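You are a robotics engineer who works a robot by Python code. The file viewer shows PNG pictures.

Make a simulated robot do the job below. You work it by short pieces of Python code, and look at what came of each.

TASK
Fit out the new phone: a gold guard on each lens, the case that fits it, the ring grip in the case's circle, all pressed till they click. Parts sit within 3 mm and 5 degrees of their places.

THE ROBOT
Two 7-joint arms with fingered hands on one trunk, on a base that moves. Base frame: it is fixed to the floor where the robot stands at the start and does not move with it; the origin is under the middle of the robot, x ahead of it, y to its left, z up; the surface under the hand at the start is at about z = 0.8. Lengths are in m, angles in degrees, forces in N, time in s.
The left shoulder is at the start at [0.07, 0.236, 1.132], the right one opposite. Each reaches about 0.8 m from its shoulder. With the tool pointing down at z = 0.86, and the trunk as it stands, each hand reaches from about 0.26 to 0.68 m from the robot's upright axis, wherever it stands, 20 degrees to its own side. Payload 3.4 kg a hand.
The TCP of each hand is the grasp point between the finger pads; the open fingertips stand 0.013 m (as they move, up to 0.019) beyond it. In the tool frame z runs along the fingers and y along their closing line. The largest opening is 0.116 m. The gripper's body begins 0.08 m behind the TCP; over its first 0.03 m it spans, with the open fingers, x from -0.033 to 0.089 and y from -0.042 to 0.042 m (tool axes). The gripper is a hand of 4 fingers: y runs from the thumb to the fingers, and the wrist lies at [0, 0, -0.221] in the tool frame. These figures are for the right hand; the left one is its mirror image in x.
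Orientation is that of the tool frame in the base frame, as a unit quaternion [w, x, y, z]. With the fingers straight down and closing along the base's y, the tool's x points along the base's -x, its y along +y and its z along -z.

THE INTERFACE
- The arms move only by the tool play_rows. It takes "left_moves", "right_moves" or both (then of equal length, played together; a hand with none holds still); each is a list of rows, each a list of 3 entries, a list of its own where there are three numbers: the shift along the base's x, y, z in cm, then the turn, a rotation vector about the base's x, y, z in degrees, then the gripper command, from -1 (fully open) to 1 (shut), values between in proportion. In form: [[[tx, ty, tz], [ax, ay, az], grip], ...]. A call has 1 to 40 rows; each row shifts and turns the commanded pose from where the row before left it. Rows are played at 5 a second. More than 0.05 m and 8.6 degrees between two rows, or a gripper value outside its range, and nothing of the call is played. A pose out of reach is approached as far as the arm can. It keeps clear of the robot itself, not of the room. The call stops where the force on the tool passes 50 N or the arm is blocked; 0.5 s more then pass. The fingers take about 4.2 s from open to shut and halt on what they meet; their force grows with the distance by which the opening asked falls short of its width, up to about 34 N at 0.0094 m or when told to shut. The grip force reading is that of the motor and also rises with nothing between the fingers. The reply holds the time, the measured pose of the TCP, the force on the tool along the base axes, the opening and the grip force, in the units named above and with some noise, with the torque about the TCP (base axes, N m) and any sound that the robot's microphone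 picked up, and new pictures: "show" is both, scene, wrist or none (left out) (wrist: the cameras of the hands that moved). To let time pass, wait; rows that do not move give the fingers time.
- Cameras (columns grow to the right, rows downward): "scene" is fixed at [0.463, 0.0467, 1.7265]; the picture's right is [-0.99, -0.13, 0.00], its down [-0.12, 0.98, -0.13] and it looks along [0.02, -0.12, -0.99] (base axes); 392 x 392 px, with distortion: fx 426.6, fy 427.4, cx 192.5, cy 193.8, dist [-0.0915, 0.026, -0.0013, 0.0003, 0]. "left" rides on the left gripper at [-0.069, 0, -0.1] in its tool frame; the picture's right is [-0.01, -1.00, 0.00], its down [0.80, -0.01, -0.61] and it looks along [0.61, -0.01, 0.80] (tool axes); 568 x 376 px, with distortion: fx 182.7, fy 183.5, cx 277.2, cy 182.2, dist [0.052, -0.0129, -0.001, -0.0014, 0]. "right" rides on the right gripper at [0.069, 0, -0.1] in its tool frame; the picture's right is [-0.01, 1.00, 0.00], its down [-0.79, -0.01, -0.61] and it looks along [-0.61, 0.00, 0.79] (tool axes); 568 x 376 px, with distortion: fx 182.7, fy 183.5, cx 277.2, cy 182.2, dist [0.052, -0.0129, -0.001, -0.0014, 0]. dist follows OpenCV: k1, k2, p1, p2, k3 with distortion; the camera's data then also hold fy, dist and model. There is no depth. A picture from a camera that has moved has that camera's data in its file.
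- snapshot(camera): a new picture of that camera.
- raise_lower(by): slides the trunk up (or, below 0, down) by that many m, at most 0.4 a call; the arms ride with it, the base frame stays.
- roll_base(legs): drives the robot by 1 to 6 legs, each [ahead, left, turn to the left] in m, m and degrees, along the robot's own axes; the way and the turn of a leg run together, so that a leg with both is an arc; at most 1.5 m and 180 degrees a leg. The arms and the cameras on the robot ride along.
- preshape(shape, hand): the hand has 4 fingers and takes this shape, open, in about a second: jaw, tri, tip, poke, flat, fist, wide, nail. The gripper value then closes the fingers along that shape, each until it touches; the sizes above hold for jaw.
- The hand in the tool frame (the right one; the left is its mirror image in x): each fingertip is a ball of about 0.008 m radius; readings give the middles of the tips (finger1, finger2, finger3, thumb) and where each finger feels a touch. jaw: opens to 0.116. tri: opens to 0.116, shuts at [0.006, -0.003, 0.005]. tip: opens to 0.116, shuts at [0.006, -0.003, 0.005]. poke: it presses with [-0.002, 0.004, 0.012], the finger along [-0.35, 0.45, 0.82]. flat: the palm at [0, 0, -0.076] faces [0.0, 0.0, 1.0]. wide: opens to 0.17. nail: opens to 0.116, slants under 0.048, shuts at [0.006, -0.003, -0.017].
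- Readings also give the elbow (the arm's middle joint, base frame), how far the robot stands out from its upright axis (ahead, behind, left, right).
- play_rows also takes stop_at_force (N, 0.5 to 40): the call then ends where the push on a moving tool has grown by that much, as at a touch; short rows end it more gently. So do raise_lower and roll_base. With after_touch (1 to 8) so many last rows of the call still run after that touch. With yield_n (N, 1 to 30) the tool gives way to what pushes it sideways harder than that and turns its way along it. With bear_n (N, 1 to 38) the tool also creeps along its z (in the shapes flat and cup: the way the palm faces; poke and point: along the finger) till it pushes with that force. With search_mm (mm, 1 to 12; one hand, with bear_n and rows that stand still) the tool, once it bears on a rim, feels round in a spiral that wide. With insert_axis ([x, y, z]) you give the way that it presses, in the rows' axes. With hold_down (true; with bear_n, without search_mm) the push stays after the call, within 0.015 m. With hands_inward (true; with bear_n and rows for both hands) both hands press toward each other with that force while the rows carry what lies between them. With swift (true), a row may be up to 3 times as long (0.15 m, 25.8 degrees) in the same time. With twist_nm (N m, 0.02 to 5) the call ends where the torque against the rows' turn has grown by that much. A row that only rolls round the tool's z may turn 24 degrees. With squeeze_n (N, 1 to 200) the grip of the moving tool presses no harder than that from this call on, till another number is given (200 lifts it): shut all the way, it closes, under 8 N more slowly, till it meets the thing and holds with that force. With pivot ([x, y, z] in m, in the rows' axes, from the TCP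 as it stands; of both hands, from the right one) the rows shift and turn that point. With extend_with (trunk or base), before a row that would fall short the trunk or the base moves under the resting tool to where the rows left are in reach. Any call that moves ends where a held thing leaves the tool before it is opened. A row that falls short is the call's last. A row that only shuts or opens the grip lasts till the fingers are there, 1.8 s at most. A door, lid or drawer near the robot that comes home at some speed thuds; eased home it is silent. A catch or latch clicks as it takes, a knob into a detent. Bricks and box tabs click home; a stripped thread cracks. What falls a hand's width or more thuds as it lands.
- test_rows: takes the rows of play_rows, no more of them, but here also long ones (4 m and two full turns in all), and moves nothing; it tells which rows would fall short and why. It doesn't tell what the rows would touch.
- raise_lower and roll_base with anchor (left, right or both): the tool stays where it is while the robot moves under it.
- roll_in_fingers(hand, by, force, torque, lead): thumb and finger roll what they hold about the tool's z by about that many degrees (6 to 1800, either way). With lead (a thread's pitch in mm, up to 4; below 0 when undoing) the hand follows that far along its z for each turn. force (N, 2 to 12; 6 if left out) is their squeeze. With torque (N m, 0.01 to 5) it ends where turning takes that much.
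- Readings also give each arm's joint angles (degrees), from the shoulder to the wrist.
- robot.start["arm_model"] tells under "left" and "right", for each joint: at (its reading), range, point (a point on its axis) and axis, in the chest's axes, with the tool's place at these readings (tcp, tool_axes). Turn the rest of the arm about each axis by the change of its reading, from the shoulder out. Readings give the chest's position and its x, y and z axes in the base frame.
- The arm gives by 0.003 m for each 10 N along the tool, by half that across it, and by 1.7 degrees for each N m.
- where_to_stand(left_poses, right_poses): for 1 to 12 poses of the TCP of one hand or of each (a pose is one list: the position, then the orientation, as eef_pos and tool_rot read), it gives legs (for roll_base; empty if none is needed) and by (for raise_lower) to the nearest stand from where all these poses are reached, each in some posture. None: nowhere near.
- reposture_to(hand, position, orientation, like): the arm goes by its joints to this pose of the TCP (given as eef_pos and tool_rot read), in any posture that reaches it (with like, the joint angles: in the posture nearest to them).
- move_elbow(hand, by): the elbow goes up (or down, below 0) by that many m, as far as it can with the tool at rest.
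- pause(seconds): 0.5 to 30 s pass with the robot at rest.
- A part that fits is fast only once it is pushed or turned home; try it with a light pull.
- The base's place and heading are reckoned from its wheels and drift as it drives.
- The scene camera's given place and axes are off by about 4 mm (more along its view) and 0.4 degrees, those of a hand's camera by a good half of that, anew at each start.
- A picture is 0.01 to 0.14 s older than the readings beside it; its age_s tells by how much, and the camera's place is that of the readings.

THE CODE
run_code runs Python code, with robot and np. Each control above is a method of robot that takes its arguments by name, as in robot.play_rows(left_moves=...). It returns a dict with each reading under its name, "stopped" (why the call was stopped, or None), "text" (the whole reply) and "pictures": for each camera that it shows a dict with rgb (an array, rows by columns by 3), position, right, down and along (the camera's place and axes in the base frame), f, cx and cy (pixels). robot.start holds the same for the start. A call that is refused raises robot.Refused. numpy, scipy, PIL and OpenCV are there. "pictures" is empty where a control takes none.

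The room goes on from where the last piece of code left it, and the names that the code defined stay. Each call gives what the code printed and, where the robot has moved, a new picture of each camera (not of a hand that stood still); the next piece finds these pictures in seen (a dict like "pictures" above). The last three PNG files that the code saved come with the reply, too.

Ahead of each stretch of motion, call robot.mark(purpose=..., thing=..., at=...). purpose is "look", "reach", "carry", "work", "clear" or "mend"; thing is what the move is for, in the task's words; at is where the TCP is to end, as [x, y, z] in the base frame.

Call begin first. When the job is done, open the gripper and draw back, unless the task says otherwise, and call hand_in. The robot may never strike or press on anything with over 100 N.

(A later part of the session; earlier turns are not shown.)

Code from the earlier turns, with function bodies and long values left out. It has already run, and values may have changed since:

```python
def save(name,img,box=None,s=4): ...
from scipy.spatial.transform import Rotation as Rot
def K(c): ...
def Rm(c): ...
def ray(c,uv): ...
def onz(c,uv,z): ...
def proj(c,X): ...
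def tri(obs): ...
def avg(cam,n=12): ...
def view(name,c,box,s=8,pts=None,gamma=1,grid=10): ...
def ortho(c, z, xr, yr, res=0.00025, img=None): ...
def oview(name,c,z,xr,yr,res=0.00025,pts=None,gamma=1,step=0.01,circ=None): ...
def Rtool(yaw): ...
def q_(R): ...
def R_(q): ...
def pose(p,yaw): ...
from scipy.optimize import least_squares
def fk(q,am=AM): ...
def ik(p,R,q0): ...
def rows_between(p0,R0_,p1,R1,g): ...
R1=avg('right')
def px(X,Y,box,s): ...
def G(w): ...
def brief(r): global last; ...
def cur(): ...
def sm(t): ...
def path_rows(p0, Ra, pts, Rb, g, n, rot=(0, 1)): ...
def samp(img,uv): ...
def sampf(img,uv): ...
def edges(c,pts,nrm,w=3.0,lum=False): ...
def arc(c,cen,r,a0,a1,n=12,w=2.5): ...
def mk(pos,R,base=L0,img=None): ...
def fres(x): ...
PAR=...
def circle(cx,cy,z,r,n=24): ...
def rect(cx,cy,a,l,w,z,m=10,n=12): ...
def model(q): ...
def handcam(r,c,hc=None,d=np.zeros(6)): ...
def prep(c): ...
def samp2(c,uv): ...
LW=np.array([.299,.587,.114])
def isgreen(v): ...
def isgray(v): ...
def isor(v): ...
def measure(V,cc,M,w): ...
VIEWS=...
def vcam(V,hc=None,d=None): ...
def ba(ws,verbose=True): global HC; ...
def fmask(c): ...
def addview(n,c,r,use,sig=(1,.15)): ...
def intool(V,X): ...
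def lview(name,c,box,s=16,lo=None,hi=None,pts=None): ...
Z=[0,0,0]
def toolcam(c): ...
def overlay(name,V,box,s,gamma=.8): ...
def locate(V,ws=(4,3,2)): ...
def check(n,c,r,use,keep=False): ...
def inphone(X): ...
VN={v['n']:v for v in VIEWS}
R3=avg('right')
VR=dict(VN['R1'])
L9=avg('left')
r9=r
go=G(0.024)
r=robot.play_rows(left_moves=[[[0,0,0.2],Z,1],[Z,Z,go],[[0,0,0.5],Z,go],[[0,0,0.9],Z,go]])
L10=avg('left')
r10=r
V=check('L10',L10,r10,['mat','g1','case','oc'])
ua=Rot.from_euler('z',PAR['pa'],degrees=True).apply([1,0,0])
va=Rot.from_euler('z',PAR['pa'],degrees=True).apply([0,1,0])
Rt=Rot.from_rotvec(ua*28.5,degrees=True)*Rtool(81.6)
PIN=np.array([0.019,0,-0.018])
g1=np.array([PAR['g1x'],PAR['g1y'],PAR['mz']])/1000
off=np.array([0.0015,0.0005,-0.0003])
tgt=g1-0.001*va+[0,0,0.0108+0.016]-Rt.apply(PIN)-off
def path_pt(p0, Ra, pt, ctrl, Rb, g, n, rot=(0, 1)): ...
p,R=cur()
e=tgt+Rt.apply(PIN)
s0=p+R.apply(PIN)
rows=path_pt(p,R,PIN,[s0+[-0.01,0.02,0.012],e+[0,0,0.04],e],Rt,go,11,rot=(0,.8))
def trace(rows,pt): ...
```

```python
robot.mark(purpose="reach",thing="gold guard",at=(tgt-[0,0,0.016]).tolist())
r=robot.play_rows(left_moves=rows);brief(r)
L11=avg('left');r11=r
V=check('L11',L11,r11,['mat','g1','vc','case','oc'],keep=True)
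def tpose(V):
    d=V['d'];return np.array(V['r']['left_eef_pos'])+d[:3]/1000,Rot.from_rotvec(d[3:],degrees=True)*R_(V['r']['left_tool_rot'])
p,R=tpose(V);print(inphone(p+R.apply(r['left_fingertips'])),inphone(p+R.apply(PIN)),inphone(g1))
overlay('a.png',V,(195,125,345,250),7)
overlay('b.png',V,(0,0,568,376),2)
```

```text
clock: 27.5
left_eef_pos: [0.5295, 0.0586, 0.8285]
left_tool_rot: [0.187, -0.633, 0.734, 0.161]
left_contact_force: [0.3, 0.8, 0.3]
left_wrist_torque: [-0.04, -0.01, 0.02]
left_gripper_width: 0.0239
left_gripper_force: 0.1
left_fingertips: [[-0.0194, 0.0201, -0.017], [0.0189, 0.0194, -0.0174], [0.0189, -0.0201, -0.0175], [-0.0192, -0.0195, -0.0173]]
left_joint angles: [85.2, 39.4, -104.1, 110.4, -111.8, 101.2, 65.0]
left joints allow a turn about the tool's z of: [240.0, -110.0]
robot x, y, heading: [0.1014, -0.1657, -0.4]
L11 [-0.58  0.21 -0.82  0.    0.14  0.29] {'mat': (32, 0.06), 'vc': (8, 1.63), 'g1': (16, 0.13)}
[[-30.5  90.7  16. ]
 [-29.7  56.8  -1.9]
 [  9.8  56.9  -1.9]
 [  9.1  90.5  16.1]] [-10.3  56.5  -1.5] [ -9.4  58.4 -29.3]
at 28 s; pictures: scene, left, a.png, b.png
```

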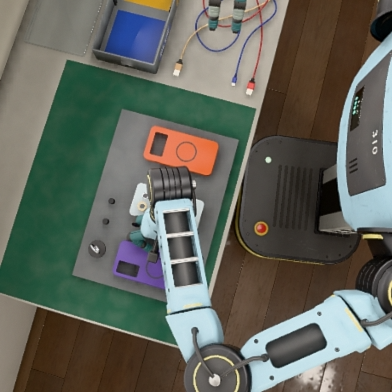

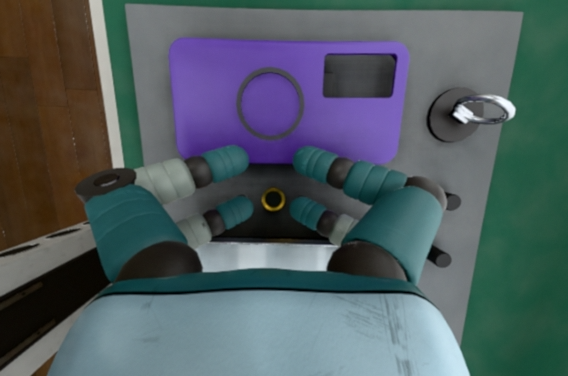

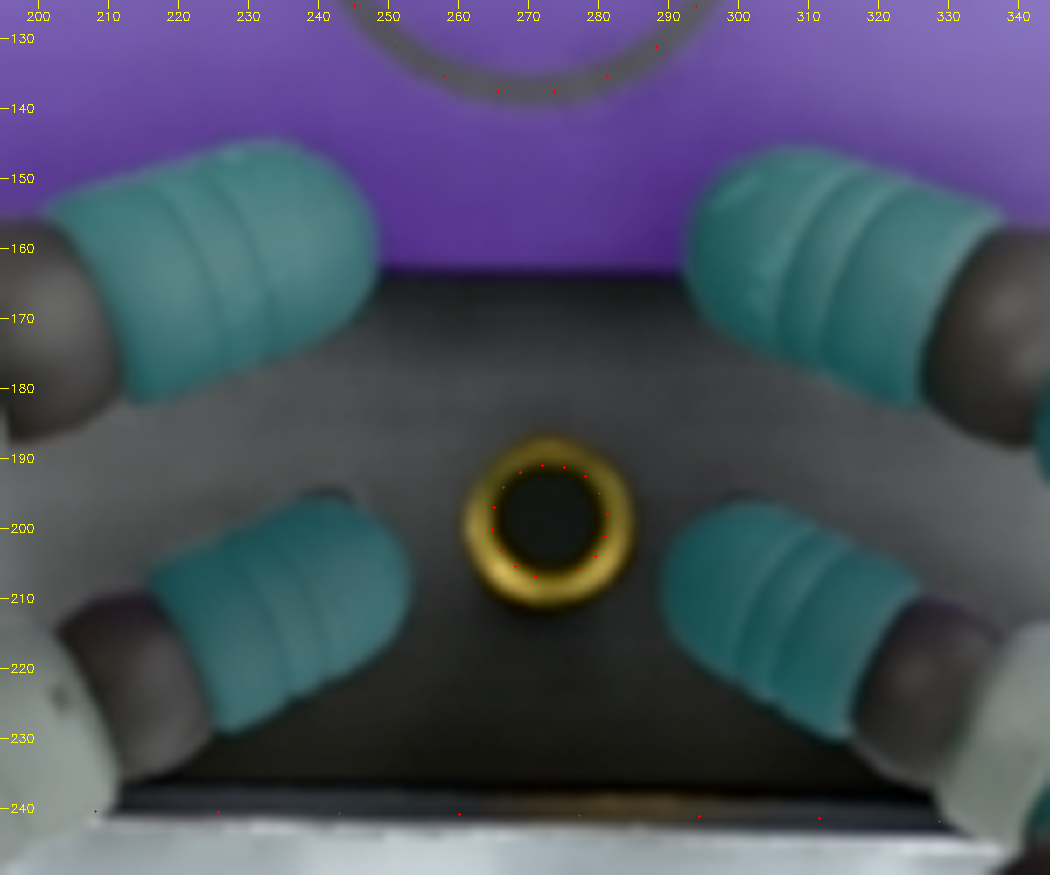

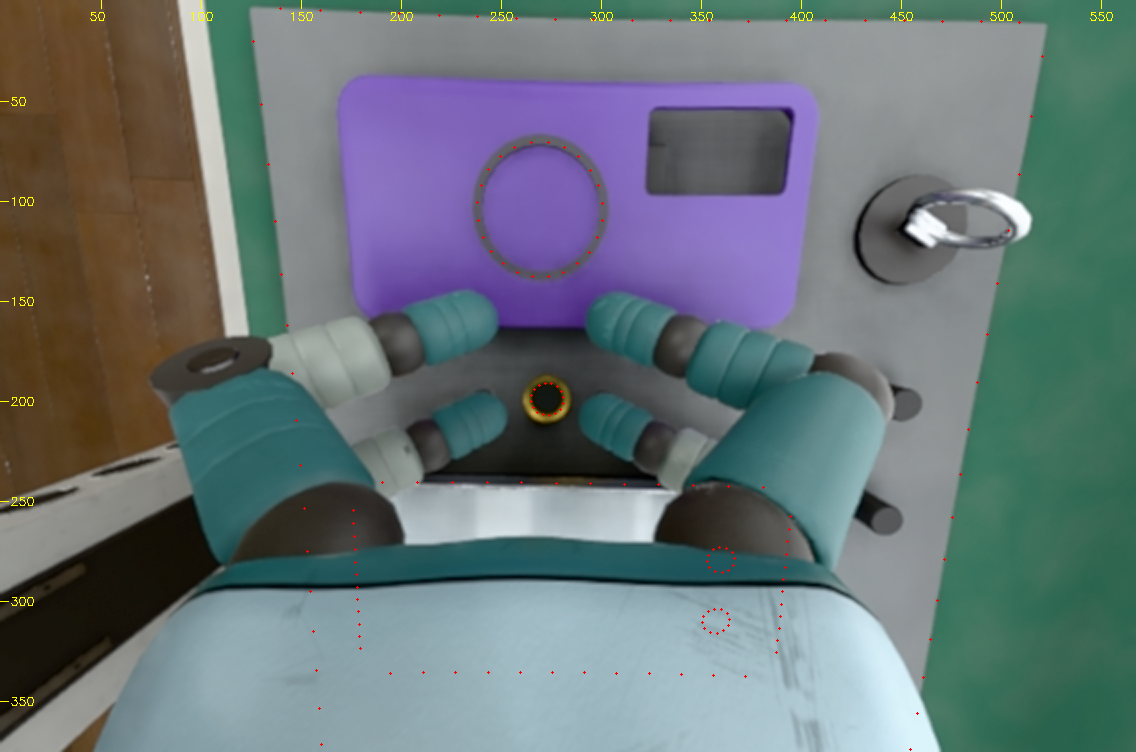

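```python
VIEWS[-1]['use']=['mat','g1']
p,R=cur();s0=p+R.apply(PIN)
e=s0+0.0007*ua+0.0006*va+[0,0,-0.0145]
r=robot.play_rows(left_moves=path_pt(p,R,PIN,[e],Rot.from_rotvec(ua*0.4,degrees=True)*R,go,4),stop_at_force=3);brief(r)
if not r['stopped']:
    r=robot.play_rows(left_moves=[[Z,Z,go]]*6,bear_n=2,insert_axis=[0,0,-1]);brief(r)
L12=avg('left');r12=r
V=check('L12',L12,r12,['mat','g1'])
p,R=tpose(V);print(inphone(p+R.apply(r['left_fingertips'])),inphone(p+R.apply(PIN)),inphone(g1))
print(r.get('left_touch'))
overlay('a.png',V,(195,125,345,260),7)
```

```text
clock: 29.0
left_eef_pos: [0.5288, 0.0588, 0.8144]
left_tool_rot: [0.188, -0.633, 0.733, 0.165]
left_contact_force: [-1.1, -0.7, 0.1]
left_wrist_torque: [-0.02, -0.01, -0.04]
left_gripper_width: 0.0239
left_gripper_force: 0.1
left_fingertips: [[-0.0194, 0.0201, -0.017], [0.0189, 0.0194, -0.0174], [0.0189, -0.0201, -0.0175], [-0.0192, -0.0195, -0.0173]]
left_joint angles: [83.7, 38.4, -105.1, 108.8, -113.3, 100.2, 65.2]
left joints allow a turn about the tool's z of: [240.0, -110.0]
robot x, y, heading: [0.1014, -0.1657, -0.4]
clock: 30.3
left_eef_pos: [0.5283, 0.0594, 0.8119]
left_tool_rot: [0.187, -0.633, 0.733, 0.164]
left_contact_force: [-0.8, -0.9, 1.2]
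left_mean force: [0.3, -0.37, 0.57]
left_wrist_torque: [-0.07, 0.02, 0.0]
left_gripper_width: 0.0239
left_gripper_force: 0.1
left_fingertips: [[-0.0194, 0.0201, -0.017], [0.0189, 0.0194, -0.0174], [0.0189, -0.0201, -0.0175], [-0.0192, -0.0195, -0.0173]]
left_touch: [-, [0.0238, 0.0182, -0.0083], [0.0236, -0.0182, -0.0081], -]
left_joint angles: [83.5, 38.4, -105.2, 108.7, -113.5, 99.9, 65.2]
left joints allow a turn about the tool's z of: [240.0, -110.0]
robot x, y, heading: [0.1014, -0.1657, -0.4]
L12 [ 0.63 -0.16 -0.38  0.13  0.15  0.1 ] {'mat': (14, 0.08), 'g1': (16, 0.11)}
[[-30.4  90.9   0. ]
 [-29.7  57.2 -18.1]
 [  9.8  57.3 -18.3]
 [  9.2  90.7  -0.1]] [-10.3  56.9 -17.8] [ -9.4  58.4 -29.3]
[None, [0.0238, 0.0182, -0.0083], [0.0236, -0.0182, -0.0081], None]
at 30 s; pictures: scene, left, a.png
```

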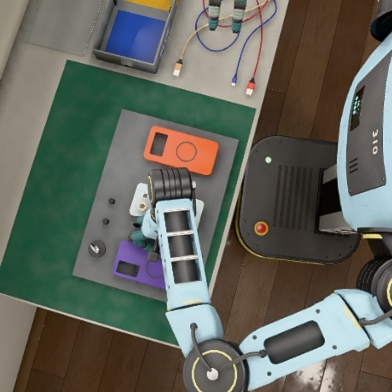

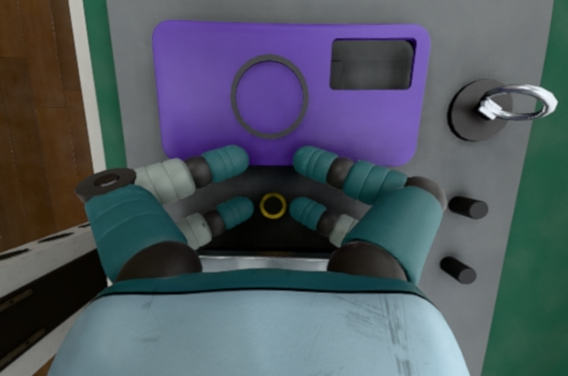

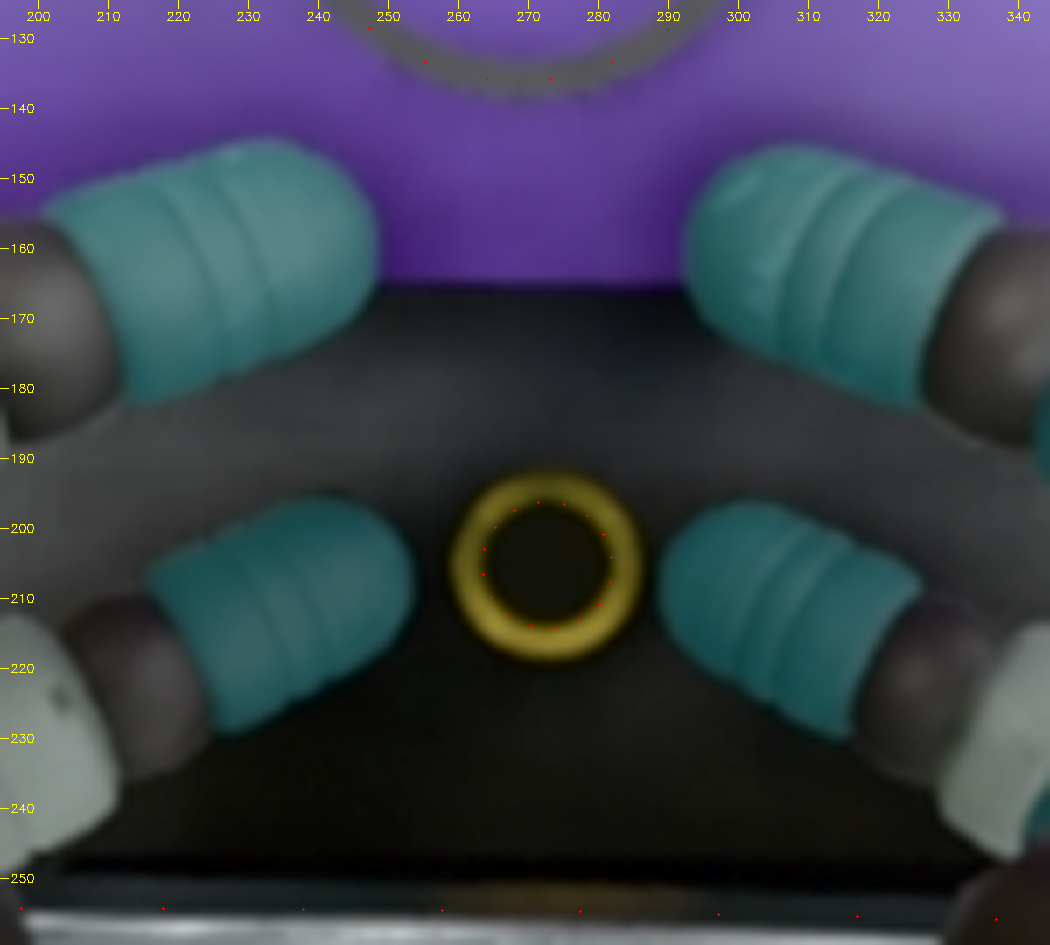

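```python
r=robot.play_rows(left_moves=[[Z,Z,1]]*3,bear_n=2,insert_axis=[0,0,-1],squeeze_n=5);brief(r)
L13=avg('left');r13=r
V=check('L13',L13,r13,['mat','g1'])
p,R=tpose(V);print(inphone(p+R.apply(r['left_fingertips'])),inphone(p+R.apply(PIN)),inphone(g1))
print([inphone(p+R.apply(t)) for t in r.get('left_touch') if t])
overlay('a.png',V,(235,165,310,245),12,gamma=.6)
```

```text
clock: 32.0
left_eef_pos: [0.5282, 0.0594, 0.8119]
left_tool_rot: [0.187, -0.634, 0.732, 0.164]
left_contact_force: [0.3, 0.7, 3.7]
left_mean force: [0.48, 0.47, 2.54]
left_wrist_torque: [-0.1, 0.02, -0.01]
left_gripper_width: 0.0018
left_gripper_force: 3.5
left_fingertips: [[-0.0185, 0.0075, -0.018], [0.0187, 0.0115, -0.0178], [0.0194, -0.0127, -0.0176], [-0.0191, -0.0064, -0.018]]
left_touch: [-, [0.0223, 0.0088, -0.0109], [0.0226, -0.0097, -0.0109], -]
left_joint angles: [83.5, 38.5, -105.2, 108.8, -113.5, 99.9, 65.3]
left joints allow a turn about the tool's z of: [240.0, -110.0]
robot x, y, heading: [0.1014, -0.1657, -0.4]
L13 [ 0.48  0.03 -0.57  0.08  0.1   0.  ] {'mat': (14, 0.04), 'g1': (4, 0.34)}
[[-18.1  89.9   0.2]
 [-22.1  57.4 -17.9]
 [  2.1  57.  -18.6]
 [ -4.2  90.5   0.4]] [-10.6  57.1 -18. ] [ -9.4  58.4 -29.3]
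[array([-19.4,  57.6, -25.7]), array([ -0.9,  57.4, -26. ])]
at 32 s; pictures: scene, left, a.png
```

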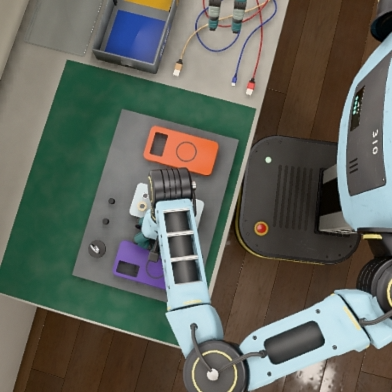

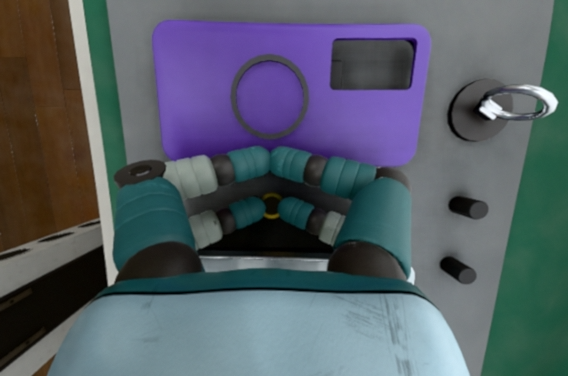

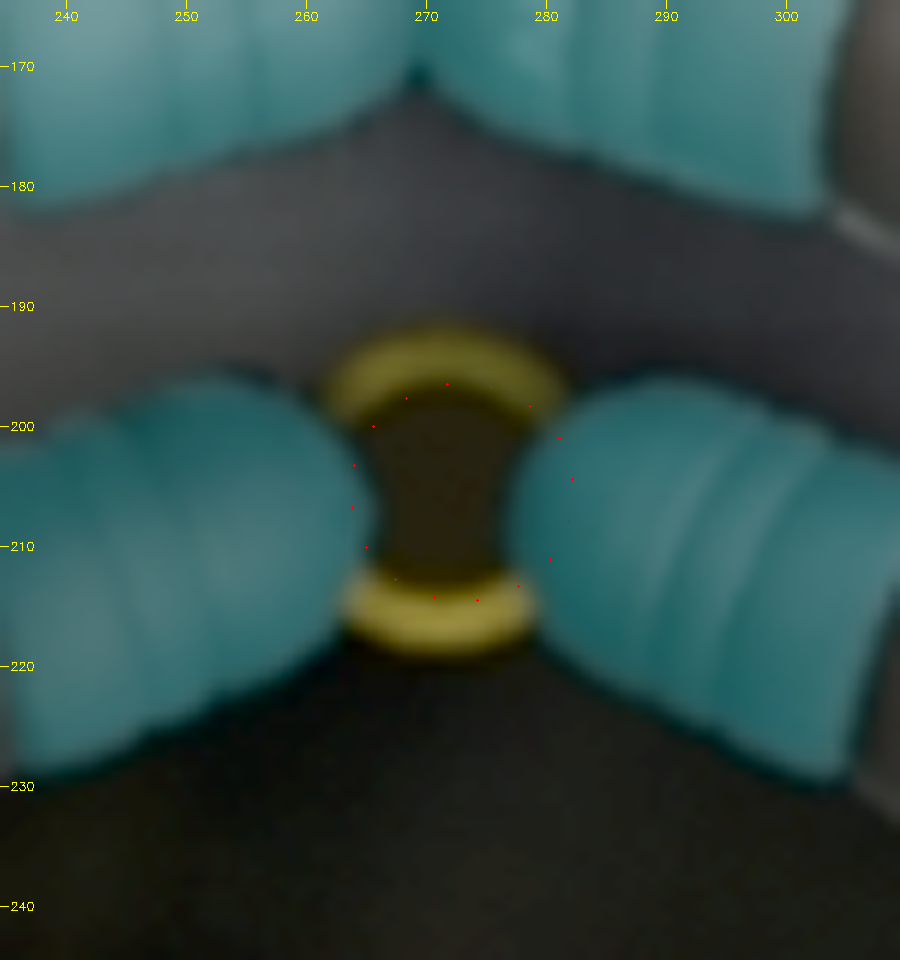

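```python
V13=V
GH2=intool(V13,g1);GH2[1]=0.0003;print(GH2)
robot.mark(purpose="carry",thing="gold guard",at=[0.577,-0.02,0.842])
r=robot.play_rows(left_moves=[[[0,0,0.8],Z,1]]*3);brief(r)
L14=avg('left');r14=r
V=check('L14',L14,r14,['mat'])
overlay('a.png',V,(235,165,310,245),12,gamma=.6)
```

```text
[ 0.02325965  0.0003     -0.00743672]
clock: 33.2
left_eef_pos: [0.529, 0.0585, 0.8358]
left_tool_rot: [0.188, -0.633, 0.733, 0.164]
left_contact_force: [0.2, -0.3, -0.6]
left_wrist_torque: [-0.01, 0.0, -0.01]
left_gripper_width: 0.0012
left_gripper_force: 3.0
left_fingertips: [[-0.0185, 0.0075, -0.018], [0.0183, 0.0119, -0.0171], [0.0197, -0.0123, -0.0171], [-0.0191, -0.0064, -0.018]]
left_touch: [-, [0.0227, 0.0088, -0.0089], [0.0217, -0.0085, -0.0104], -]
left_joint angles: [85.6, 39.4, -103.4, 110.6, -111.3, 102.4, 64.7]
left joints allow a turn about the tool's z of: [240.0, -110.0]
robot x, y, heading: [0.1014, -0.1657, -0.4]
L14 [-0.3   1.13 -1.39 -0.03  0.01  0.05] {'mat': (34, 0.05)}
at 33 s; pictures: scene, left, a.png
```

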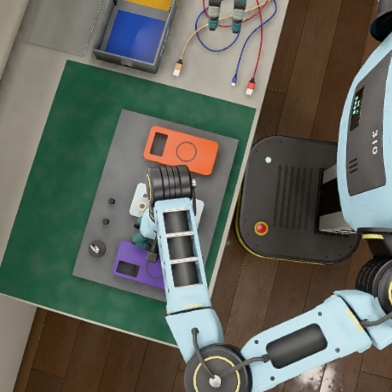

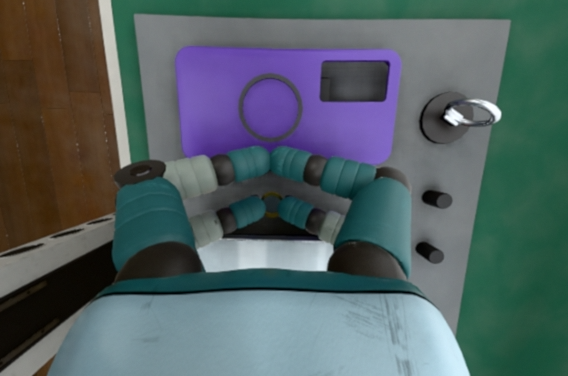

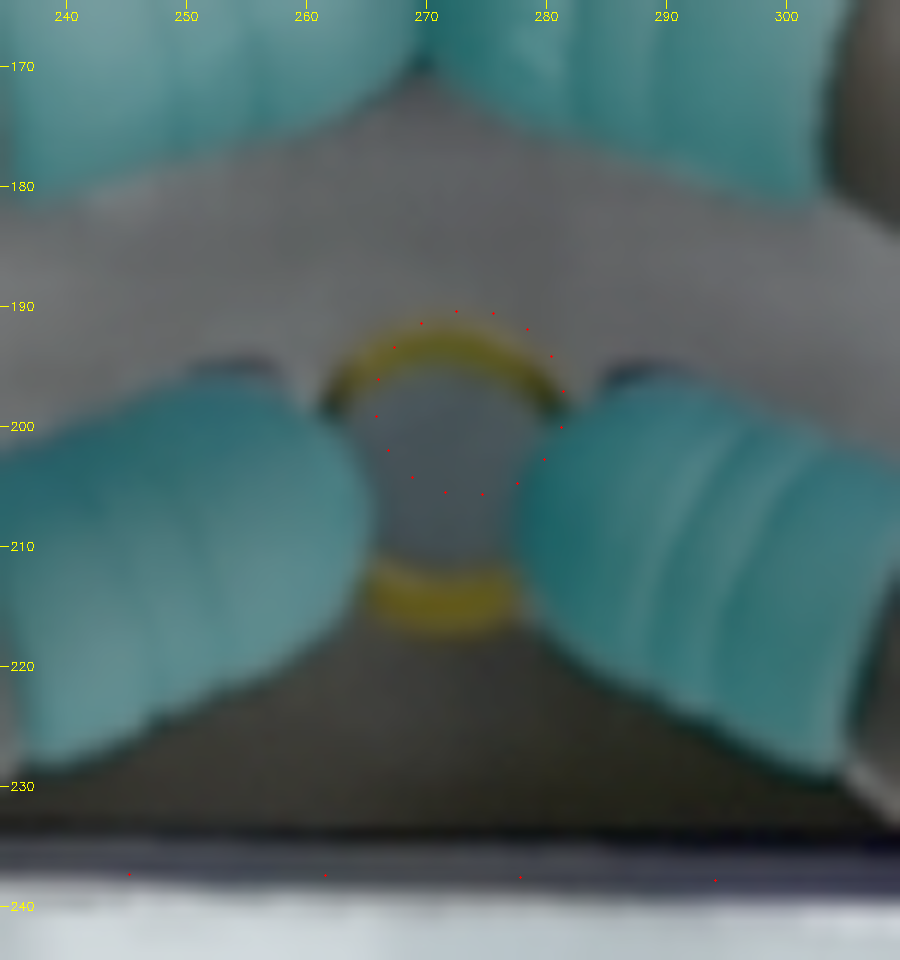

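```python
lview('a.png',L13,(250,183,295,225));lview('b.png',L14,(250,183,295,225))
for y in range(186,222):print(y,L13['f32'][y,270:274].mean(0).round(0),(L13['f32'][y,270:274].mean(0)@LW).round(0),L14['f32'][y,270:274].mean(0).round(0),(L14['f32'][y,270:274].mean(0)@LW).round(0))
S4=avg('scene');view('c.png',S4,(110,160,230,280),8)
```

```text
186 [20. 22. 24.] 22.0 [47. 50. 50.] 49.0
187 [20. 22. 23.] 21.0 [48. 51. 52.] 50.0
188 [19. 21. 22.] 20.0 [50. 53. 53.] 52.0
189 [18. 20. 20.] 20.0 [52. 54. 53.] 53.0
190 [18. 19. 18.] 19.0 [54. 54. 49.] 53.0
191 [20. 19. 12.] 19.0 [56. 53. 38.] 52.0
192 [27. 24.  6.] 23.0 [55. 51. 25.] 49.0
193 [40. 36.  6.] 34.0 [48. 45. 12.] 42.0
194 [51. 47.  8.] 44.0 [43. 44. 13.] 40.0
195 [50. 46.  8.] 43.0 [39. 43. 23.] 39.0
196 [35. 32.  2.] 29.0 [35. 42. 35.] 39.0
197 [16. 14.  0.] 13.0 [33. 41. 42.] 39.0
198 [11.  8.  0.] 8.0 [32. 41. 44.] 39.0
199 [11.  9.  2.] 9.0 [31. 40. 44.] 38.0
200 [11.  9.  2.] 9.0 [30. 39. 43.] 37.0
201 [11.  9.  2.] 9.0 [30. 39. 42.] 36.0
202 [11.  9.  2.] 8.0 [30. 39. 43.] 37.0
203 [11.  9.  3.] 9.0 [30. 39. 43.] 37.0
204 [11.  9.  3.] 9.0 [30. 39. 42.] 36.0
205 [11.  9.  2.] 9.0 [29. 38. 42.] 36.0
206 [11.  9.  3.] 9.0 [29. 38. 42.] 36.0
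207 [11.  9.  2.] 9.0 [29. 38. 41.] 36.0
208 [11.  9.  2.] 9.0 [28. 37. 40.] 35.0
209 [11.  9.  2.] 9.0 [28. 37. 40.] 34.0
210 [11.  9.  2.] 9.0 [27. 36. 37.] 33.0
211 [11.  9.  2.] 9.0 [28. 33. 31.] 31.0
212 [12.  9.  0.] 9.0 [34. 36. 23.] 34.0
213 [18. 13.  0.] 13.0 [44. 41. 17.] 39.0
214 [45. 37.  0.] 35.0 [50. 44. 10.] 42.0
215 [84. 72. 13.] 69.0 [51. 44.  6.] 41.0
216 [104.  90.  21.] 86.0 [48. 42.  9.] 40.0
217 [99. 86. 22.] 82.0 [38. 34. 12.] 33.0
218 [61. 52.  7.] 49.0 [26. 25. 13.] 24.0
219 [19. 15.  0.] 15.0 [22. 22. 17.] 21.0
220 [4. 3. 0.] 3.0 [21. 21. 19.] 21.0
221 [3. 3. 1.] 3.0 [21. 21. 19.] 21.0
at 33 s; pictures: a.png, b.png, c.png
```

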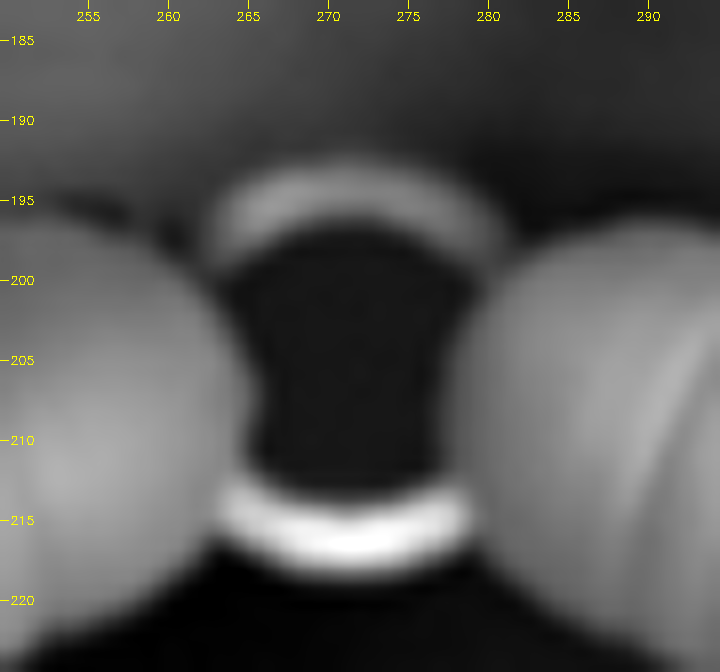

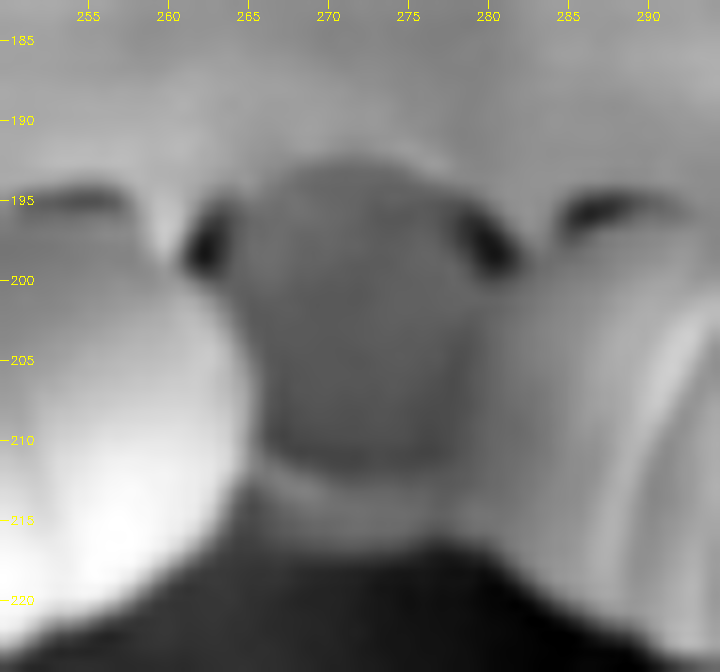

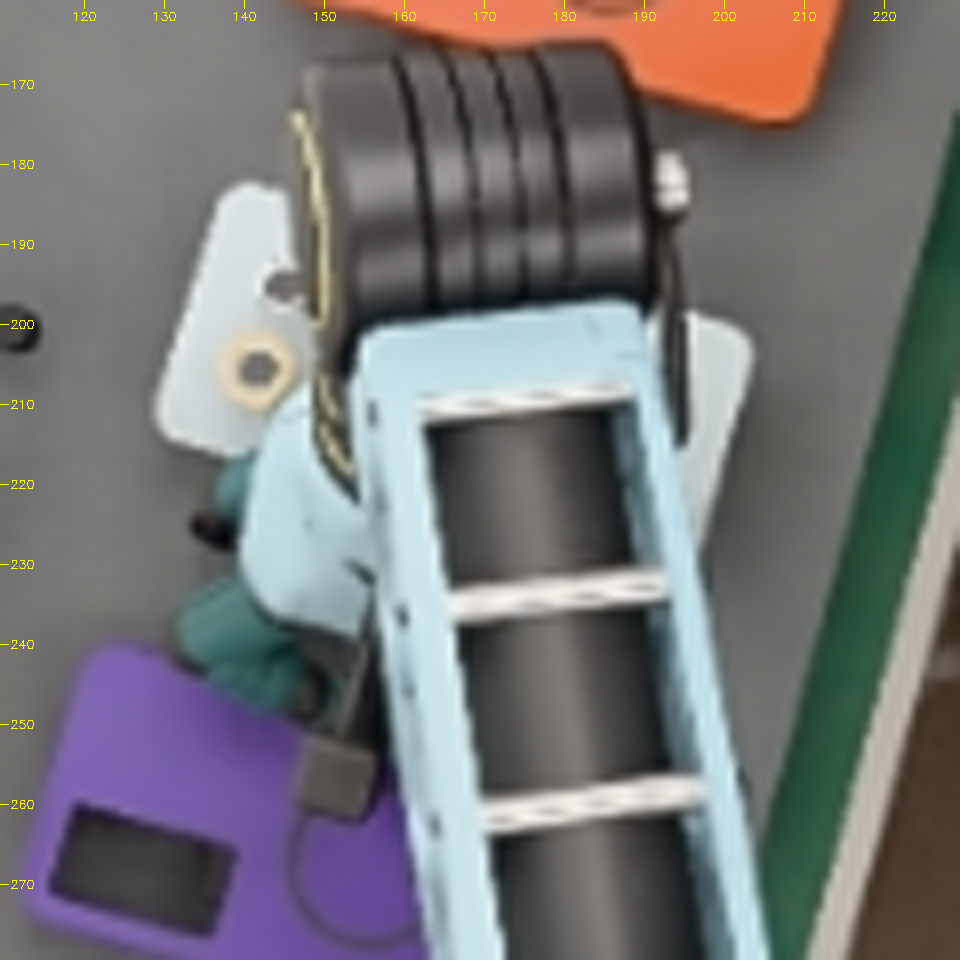

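```python
PAR0=dict(PAR)
def setphone(q,x):
    q=dict(q);q['px'],q['py'],q['pa']=x;R=Rot.from_euler('z',x[2],degrees=True)
    q['ax'],q['ay']=R.apply([49.9,-11.3,0])[:2]+x[:2];q['bx'],q['by']=R.apply([49.9,11.3,0])[:2]+x[:2];return q
def fitphone(VU,ws=(4,2.5)):
    x=np.array([PAR['px'],PAR['py'],PAR['pa']]);x0=x.copy()
    for w in ws:
        M=model(setphone(PAR,x));ms=[(vcam(V),measure(dict(V,use=u),vcam(V),M,w)) for V,u in VU]
        def f(x,det=False):
            M=model(setphone(PAR,x));D=[(k,((proj(cc,M[k][0][i])-uv)*n).sum(1)) for cc,m in ms for k,(i,uv,n) in m.items()]
            if det: return [(k,len(e),round(float(np.median(abs(e))),2)) for k,e in D]
            e=np.concatenate([e for k,e in D])/.5;return np.r_[np.sign(e)*np.sqrt(np.log1p(e*e)),(x-x0)/10]
        x=least_squares(f,x).x
    PAR.update(setphone(PAR,x));print('phone',x.round(2),f(x,True))
PAR['lr']=4.9
V10=check('L10',L10,r10,['mat','g1','case','oc']);V14=V
fitphone([(V10,['phone','la']),(V14,['phone'])])
lensA=lambda: np.array([PAR['ax'],PAR['ay'],PAR['pz']])/1000
GH2=np.array([0.0231,0.0,-0.0068])
p,R=cur();s0=p+R.apply(GH2);e=lensA()+[0,0,0.016]-np.array([0.0003,0.0005,-0.0007])
rows=path_pt(p,R,GH2,[s0+[0,0,0.045],e+[0,0,0.025],e],R,1,11)
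trace(rows,[GH2])
print(robot.test_rows(left_moves=rows)['text'])
```

```text
L10 [-0.31  0.79  0.36  0.09  0.11  0.15] {'mat': (10, 0.01), 'case': (4, 0.09), 'oc': (10, 0.01), 'g1': (16, 0.1)}
phone [527.07 -25.17  -9.65] [('phone', 11, 0.37), ('la', 12, 0.19), ('phone', 3, 0.09)]
[[-11.3, 58.9, 0.4]]
[[-9.3, 56.7, 8.6]]
[[-4.7, 51.2, 17.5]]
[[3.2, 42.2, 25.2]]
[[13.4, 30.2, 30.5]]
[[24.6, 17.2, 32.7]]
[[34.9, 5.3, 31.9]]
[[42.7, -3.8, 28.7]]
[[47.4, -9.2, 24.3]]
[[49.3, -11.4, 19.8]]
[[49.7, -11.8, 16.7]]
every row is in reach
left fingertips at the last pose, as now bent (base frame): [[0.571, -0.012, 0.882], [0.562, -0.044, 0.863], [0.586, -0.047, 0.863], [0.584, -0.014, 0.882]]
at 33 s; pictures: scene
```

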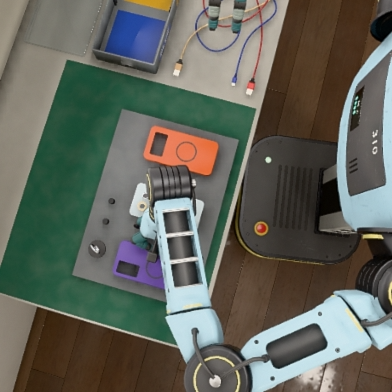

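```python
r=robot.play_rows(left_moves=rows);brief(r)
L15=avg('left');r15=r
V=check('L15',L15,r15,['mat','phone','case'])
p,R=tpose(V);print(inphone(p+R.apply(GH2)))
overlay('a.png',V,(235,155,310,245),12,gamma=1)
overlay('b.png',V,(0,0,568,376),2)
lview('c.png',L15,(250,170,295,225))
```

```text
clock: 36.4
left_eef_pos: [0.5759, -0.0219, 0.8571]
left_tool_rot: [0.188, -0.633, 0.732, 0.166]
left_contact_force: [0.6, -0.1, 0.0]
left_wrist_torque: [0.02, -0.02, 0.0]
left_gripper_width: 0.0012
left_gripper_force: 3.1
left_fingertips: [[-0.0185, 0.0075, -0.018], [0.0183, 0.0119, -0.0171], [0.0197, -0.0123, -0.0171], [-0.0191, -0.0064, -0.018]]
left_touch: [-, [0.0229, 0.009, -0.0089], [0.0222, -0.0098, -0.0097], -]
left_joint angles: [90.7, 19.9, -105.4, 90.8, -102.6, 100.8, 63.2]
left joints allow a turn about the tool's z of: [230.0, -110.0]
robot x, y, heading: [0.1014, -0.1657, -0.4]
L15 [ 1.49  0.27 -0.81  0.01  0.03 -0.04] {'mat': (17, 0.07), 'phone': (18, 0.1)}
[ 49.6 -11.6  15.1]
at 36 s; pictures: scene, left, a.png, b.png, c.png
```

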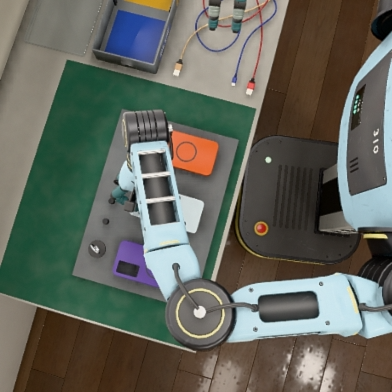

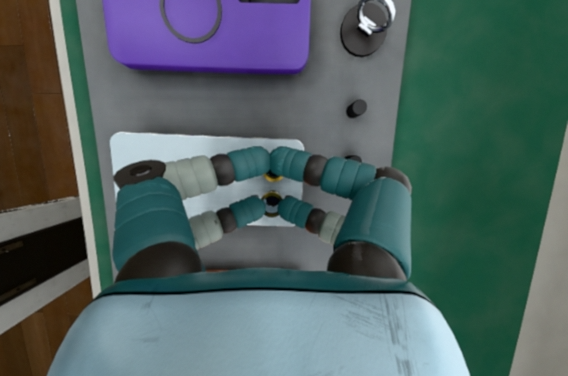

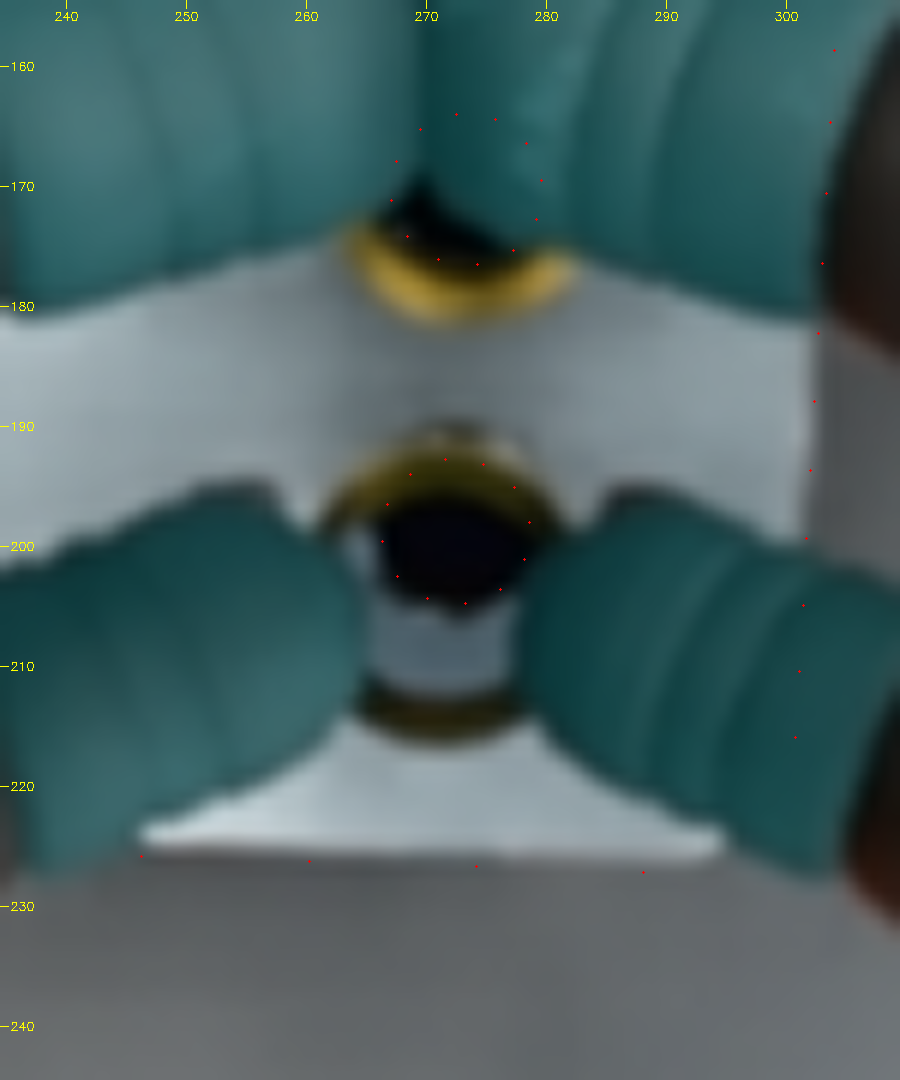

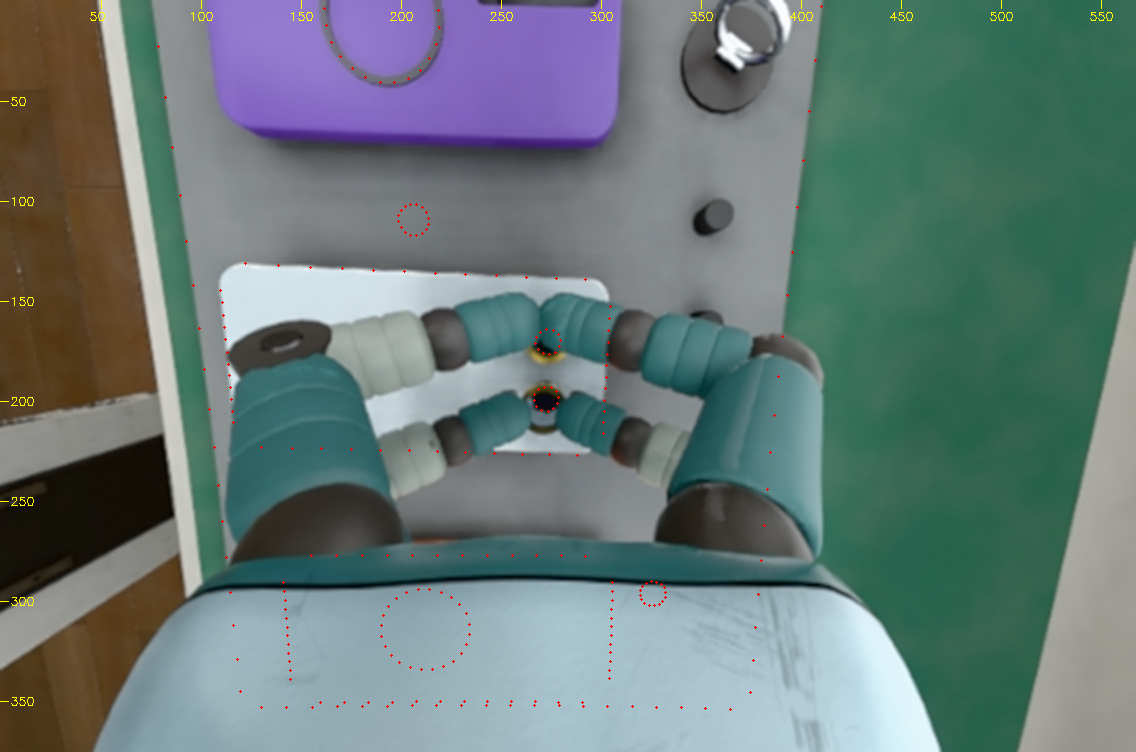

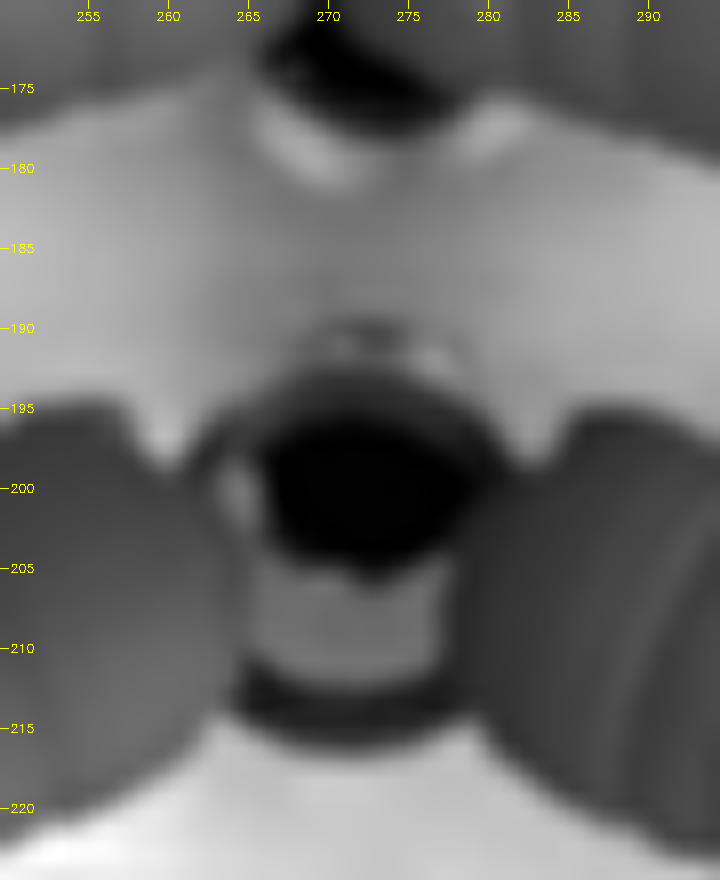

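```python
p,R=cur();d=0.0005*ua+0.0001*va+[0,0,-0.010]
r=robot.play_rows(left_moves=path_rows(p,R,[p+d],R,1,3));brief(r)
L16=avg('left');r16=r
V=check('L16',L16,r16,['mat','phone','case'])
p,R=tpose(V);print(inphone(p+R.apply(GH2)))
overlay('a.png',V,(235,155,310,245),12,gamma=1)
```

```text
clock: 37.4
left_eef_pos: [0.578, -0.021, 0.8471]
left_tool_rot: [0.188, -0.633, 0.732, 0.166]
left_contact_force: [0.7, -0.2, -0.2]
left_wrist_torque: [0.02, 0.01, 0.0]
left_gripper_width: 0.0012
left_gripper_force: 3.3
left_fingertips: [[-0.0185, 0.0075, -0.018], [0.0183, 0.0119, -0.0171], [0.0197, -0.0123, -0.0171], [-0.0191, -0.0064, -0.018]]
left_touch: [-, [0.0238, 0.008, -0.0089], [0.0219, -0.009, -0.0097], -]
left_joint angles: [89.8, 19.5, -105.9, 89.9, -103.3, 99.9, 63.0]
left joints allow a turn about the tool's z of: [230.0, -110.0]
robot x, y, heading: [0.1014, -0.1657, -0.4]
L16 [ 0.7  -0.36  0.11  0.05  0.17 -0.02] {'mat': (17, 0.08), 'phone': (21, 0.19)}
[ 50.8 -11.1   6. ]
at 37 s; pictures: scene, left, a.png
```

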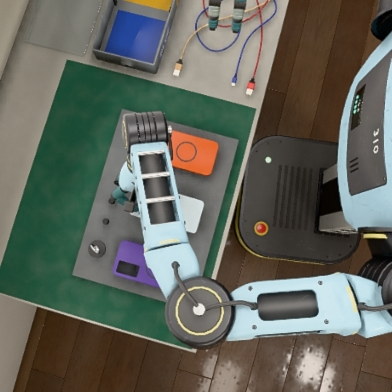

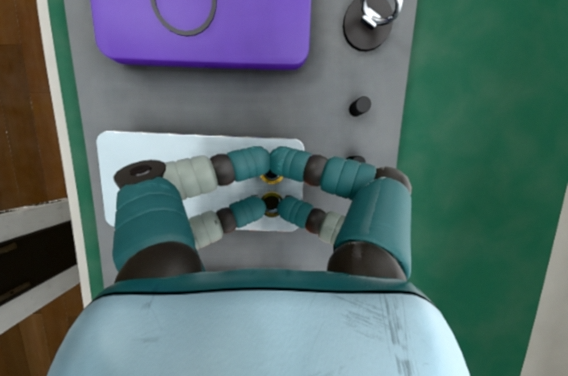

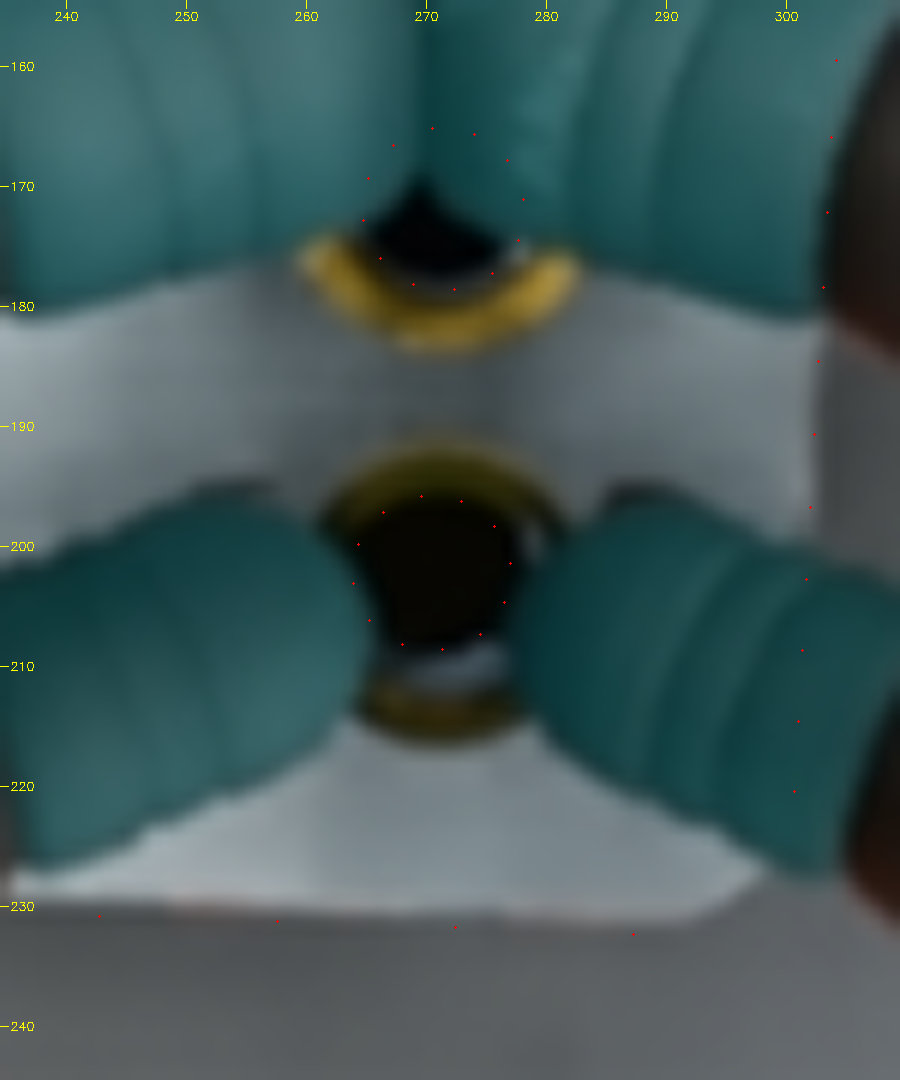

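```python
robot.mark(purpose="work",thing="gold guard",at=[0.577,-0.021,0.841])
r=robot.play_rows(left_moves=[[[-0.04,0,-0.2],Z,1]]+[[Z,Z,1]]*6,bear_n=4.5,insert_axis=[0,0,-1]);brief(r)
L17=avg('left');r17=r
V=check('L17',L17,r17,['mat','phone','case'])
p,R=tpose(V);print(inphone(p+R.apply(GH2)))
overlay('a.png',V,(235,155,310,245),12,gamma=.7)
```

```text
clock: 39.0
left_eef_pos: [0.5783, -0.0213, 0.8437]
left_tool_rot: [0.187, -0.634, 0.733, 0.164]
left_contact_force: [-0.9, 0.0, 3.9]
left_mean force: [-0.39, 0.03, 3.11]
left_wrist_torque: [-0.09, 0.0, -0.01]
left_gripper_width: 0.0012
left_gripper_force: 2.7
left_fingertips: [[-0.0185, 0.0075, -0.018], [0.0183, 0.0119, -0.0171], [0.0197, -0.0123, -0.0171], [-0.0191, -0.0064, -0.018]]
left_touch: [-, [0.0223, 0.0095, -0.0097], [0.0221, -0.0093, -0.0106], -]
left_joint angles: [89.3, 19.6, -106.2, 89.7, -103.7, 99.3, 63.0]
left joints allow a turn about the tool's z of: [230.0, -110.0]
robot x, y, heading: [0.1014, -0.1657, -0.4]
heard: snap
L17 [-0.26  0.39 -1.33  0.1  -0.01 -0.11] {'mat': (18, 0.08), 'phone': (24, 0.18)}
[ 50.  -10.8   1.3]
at 39 s; pictures: scene, left, a.png
```

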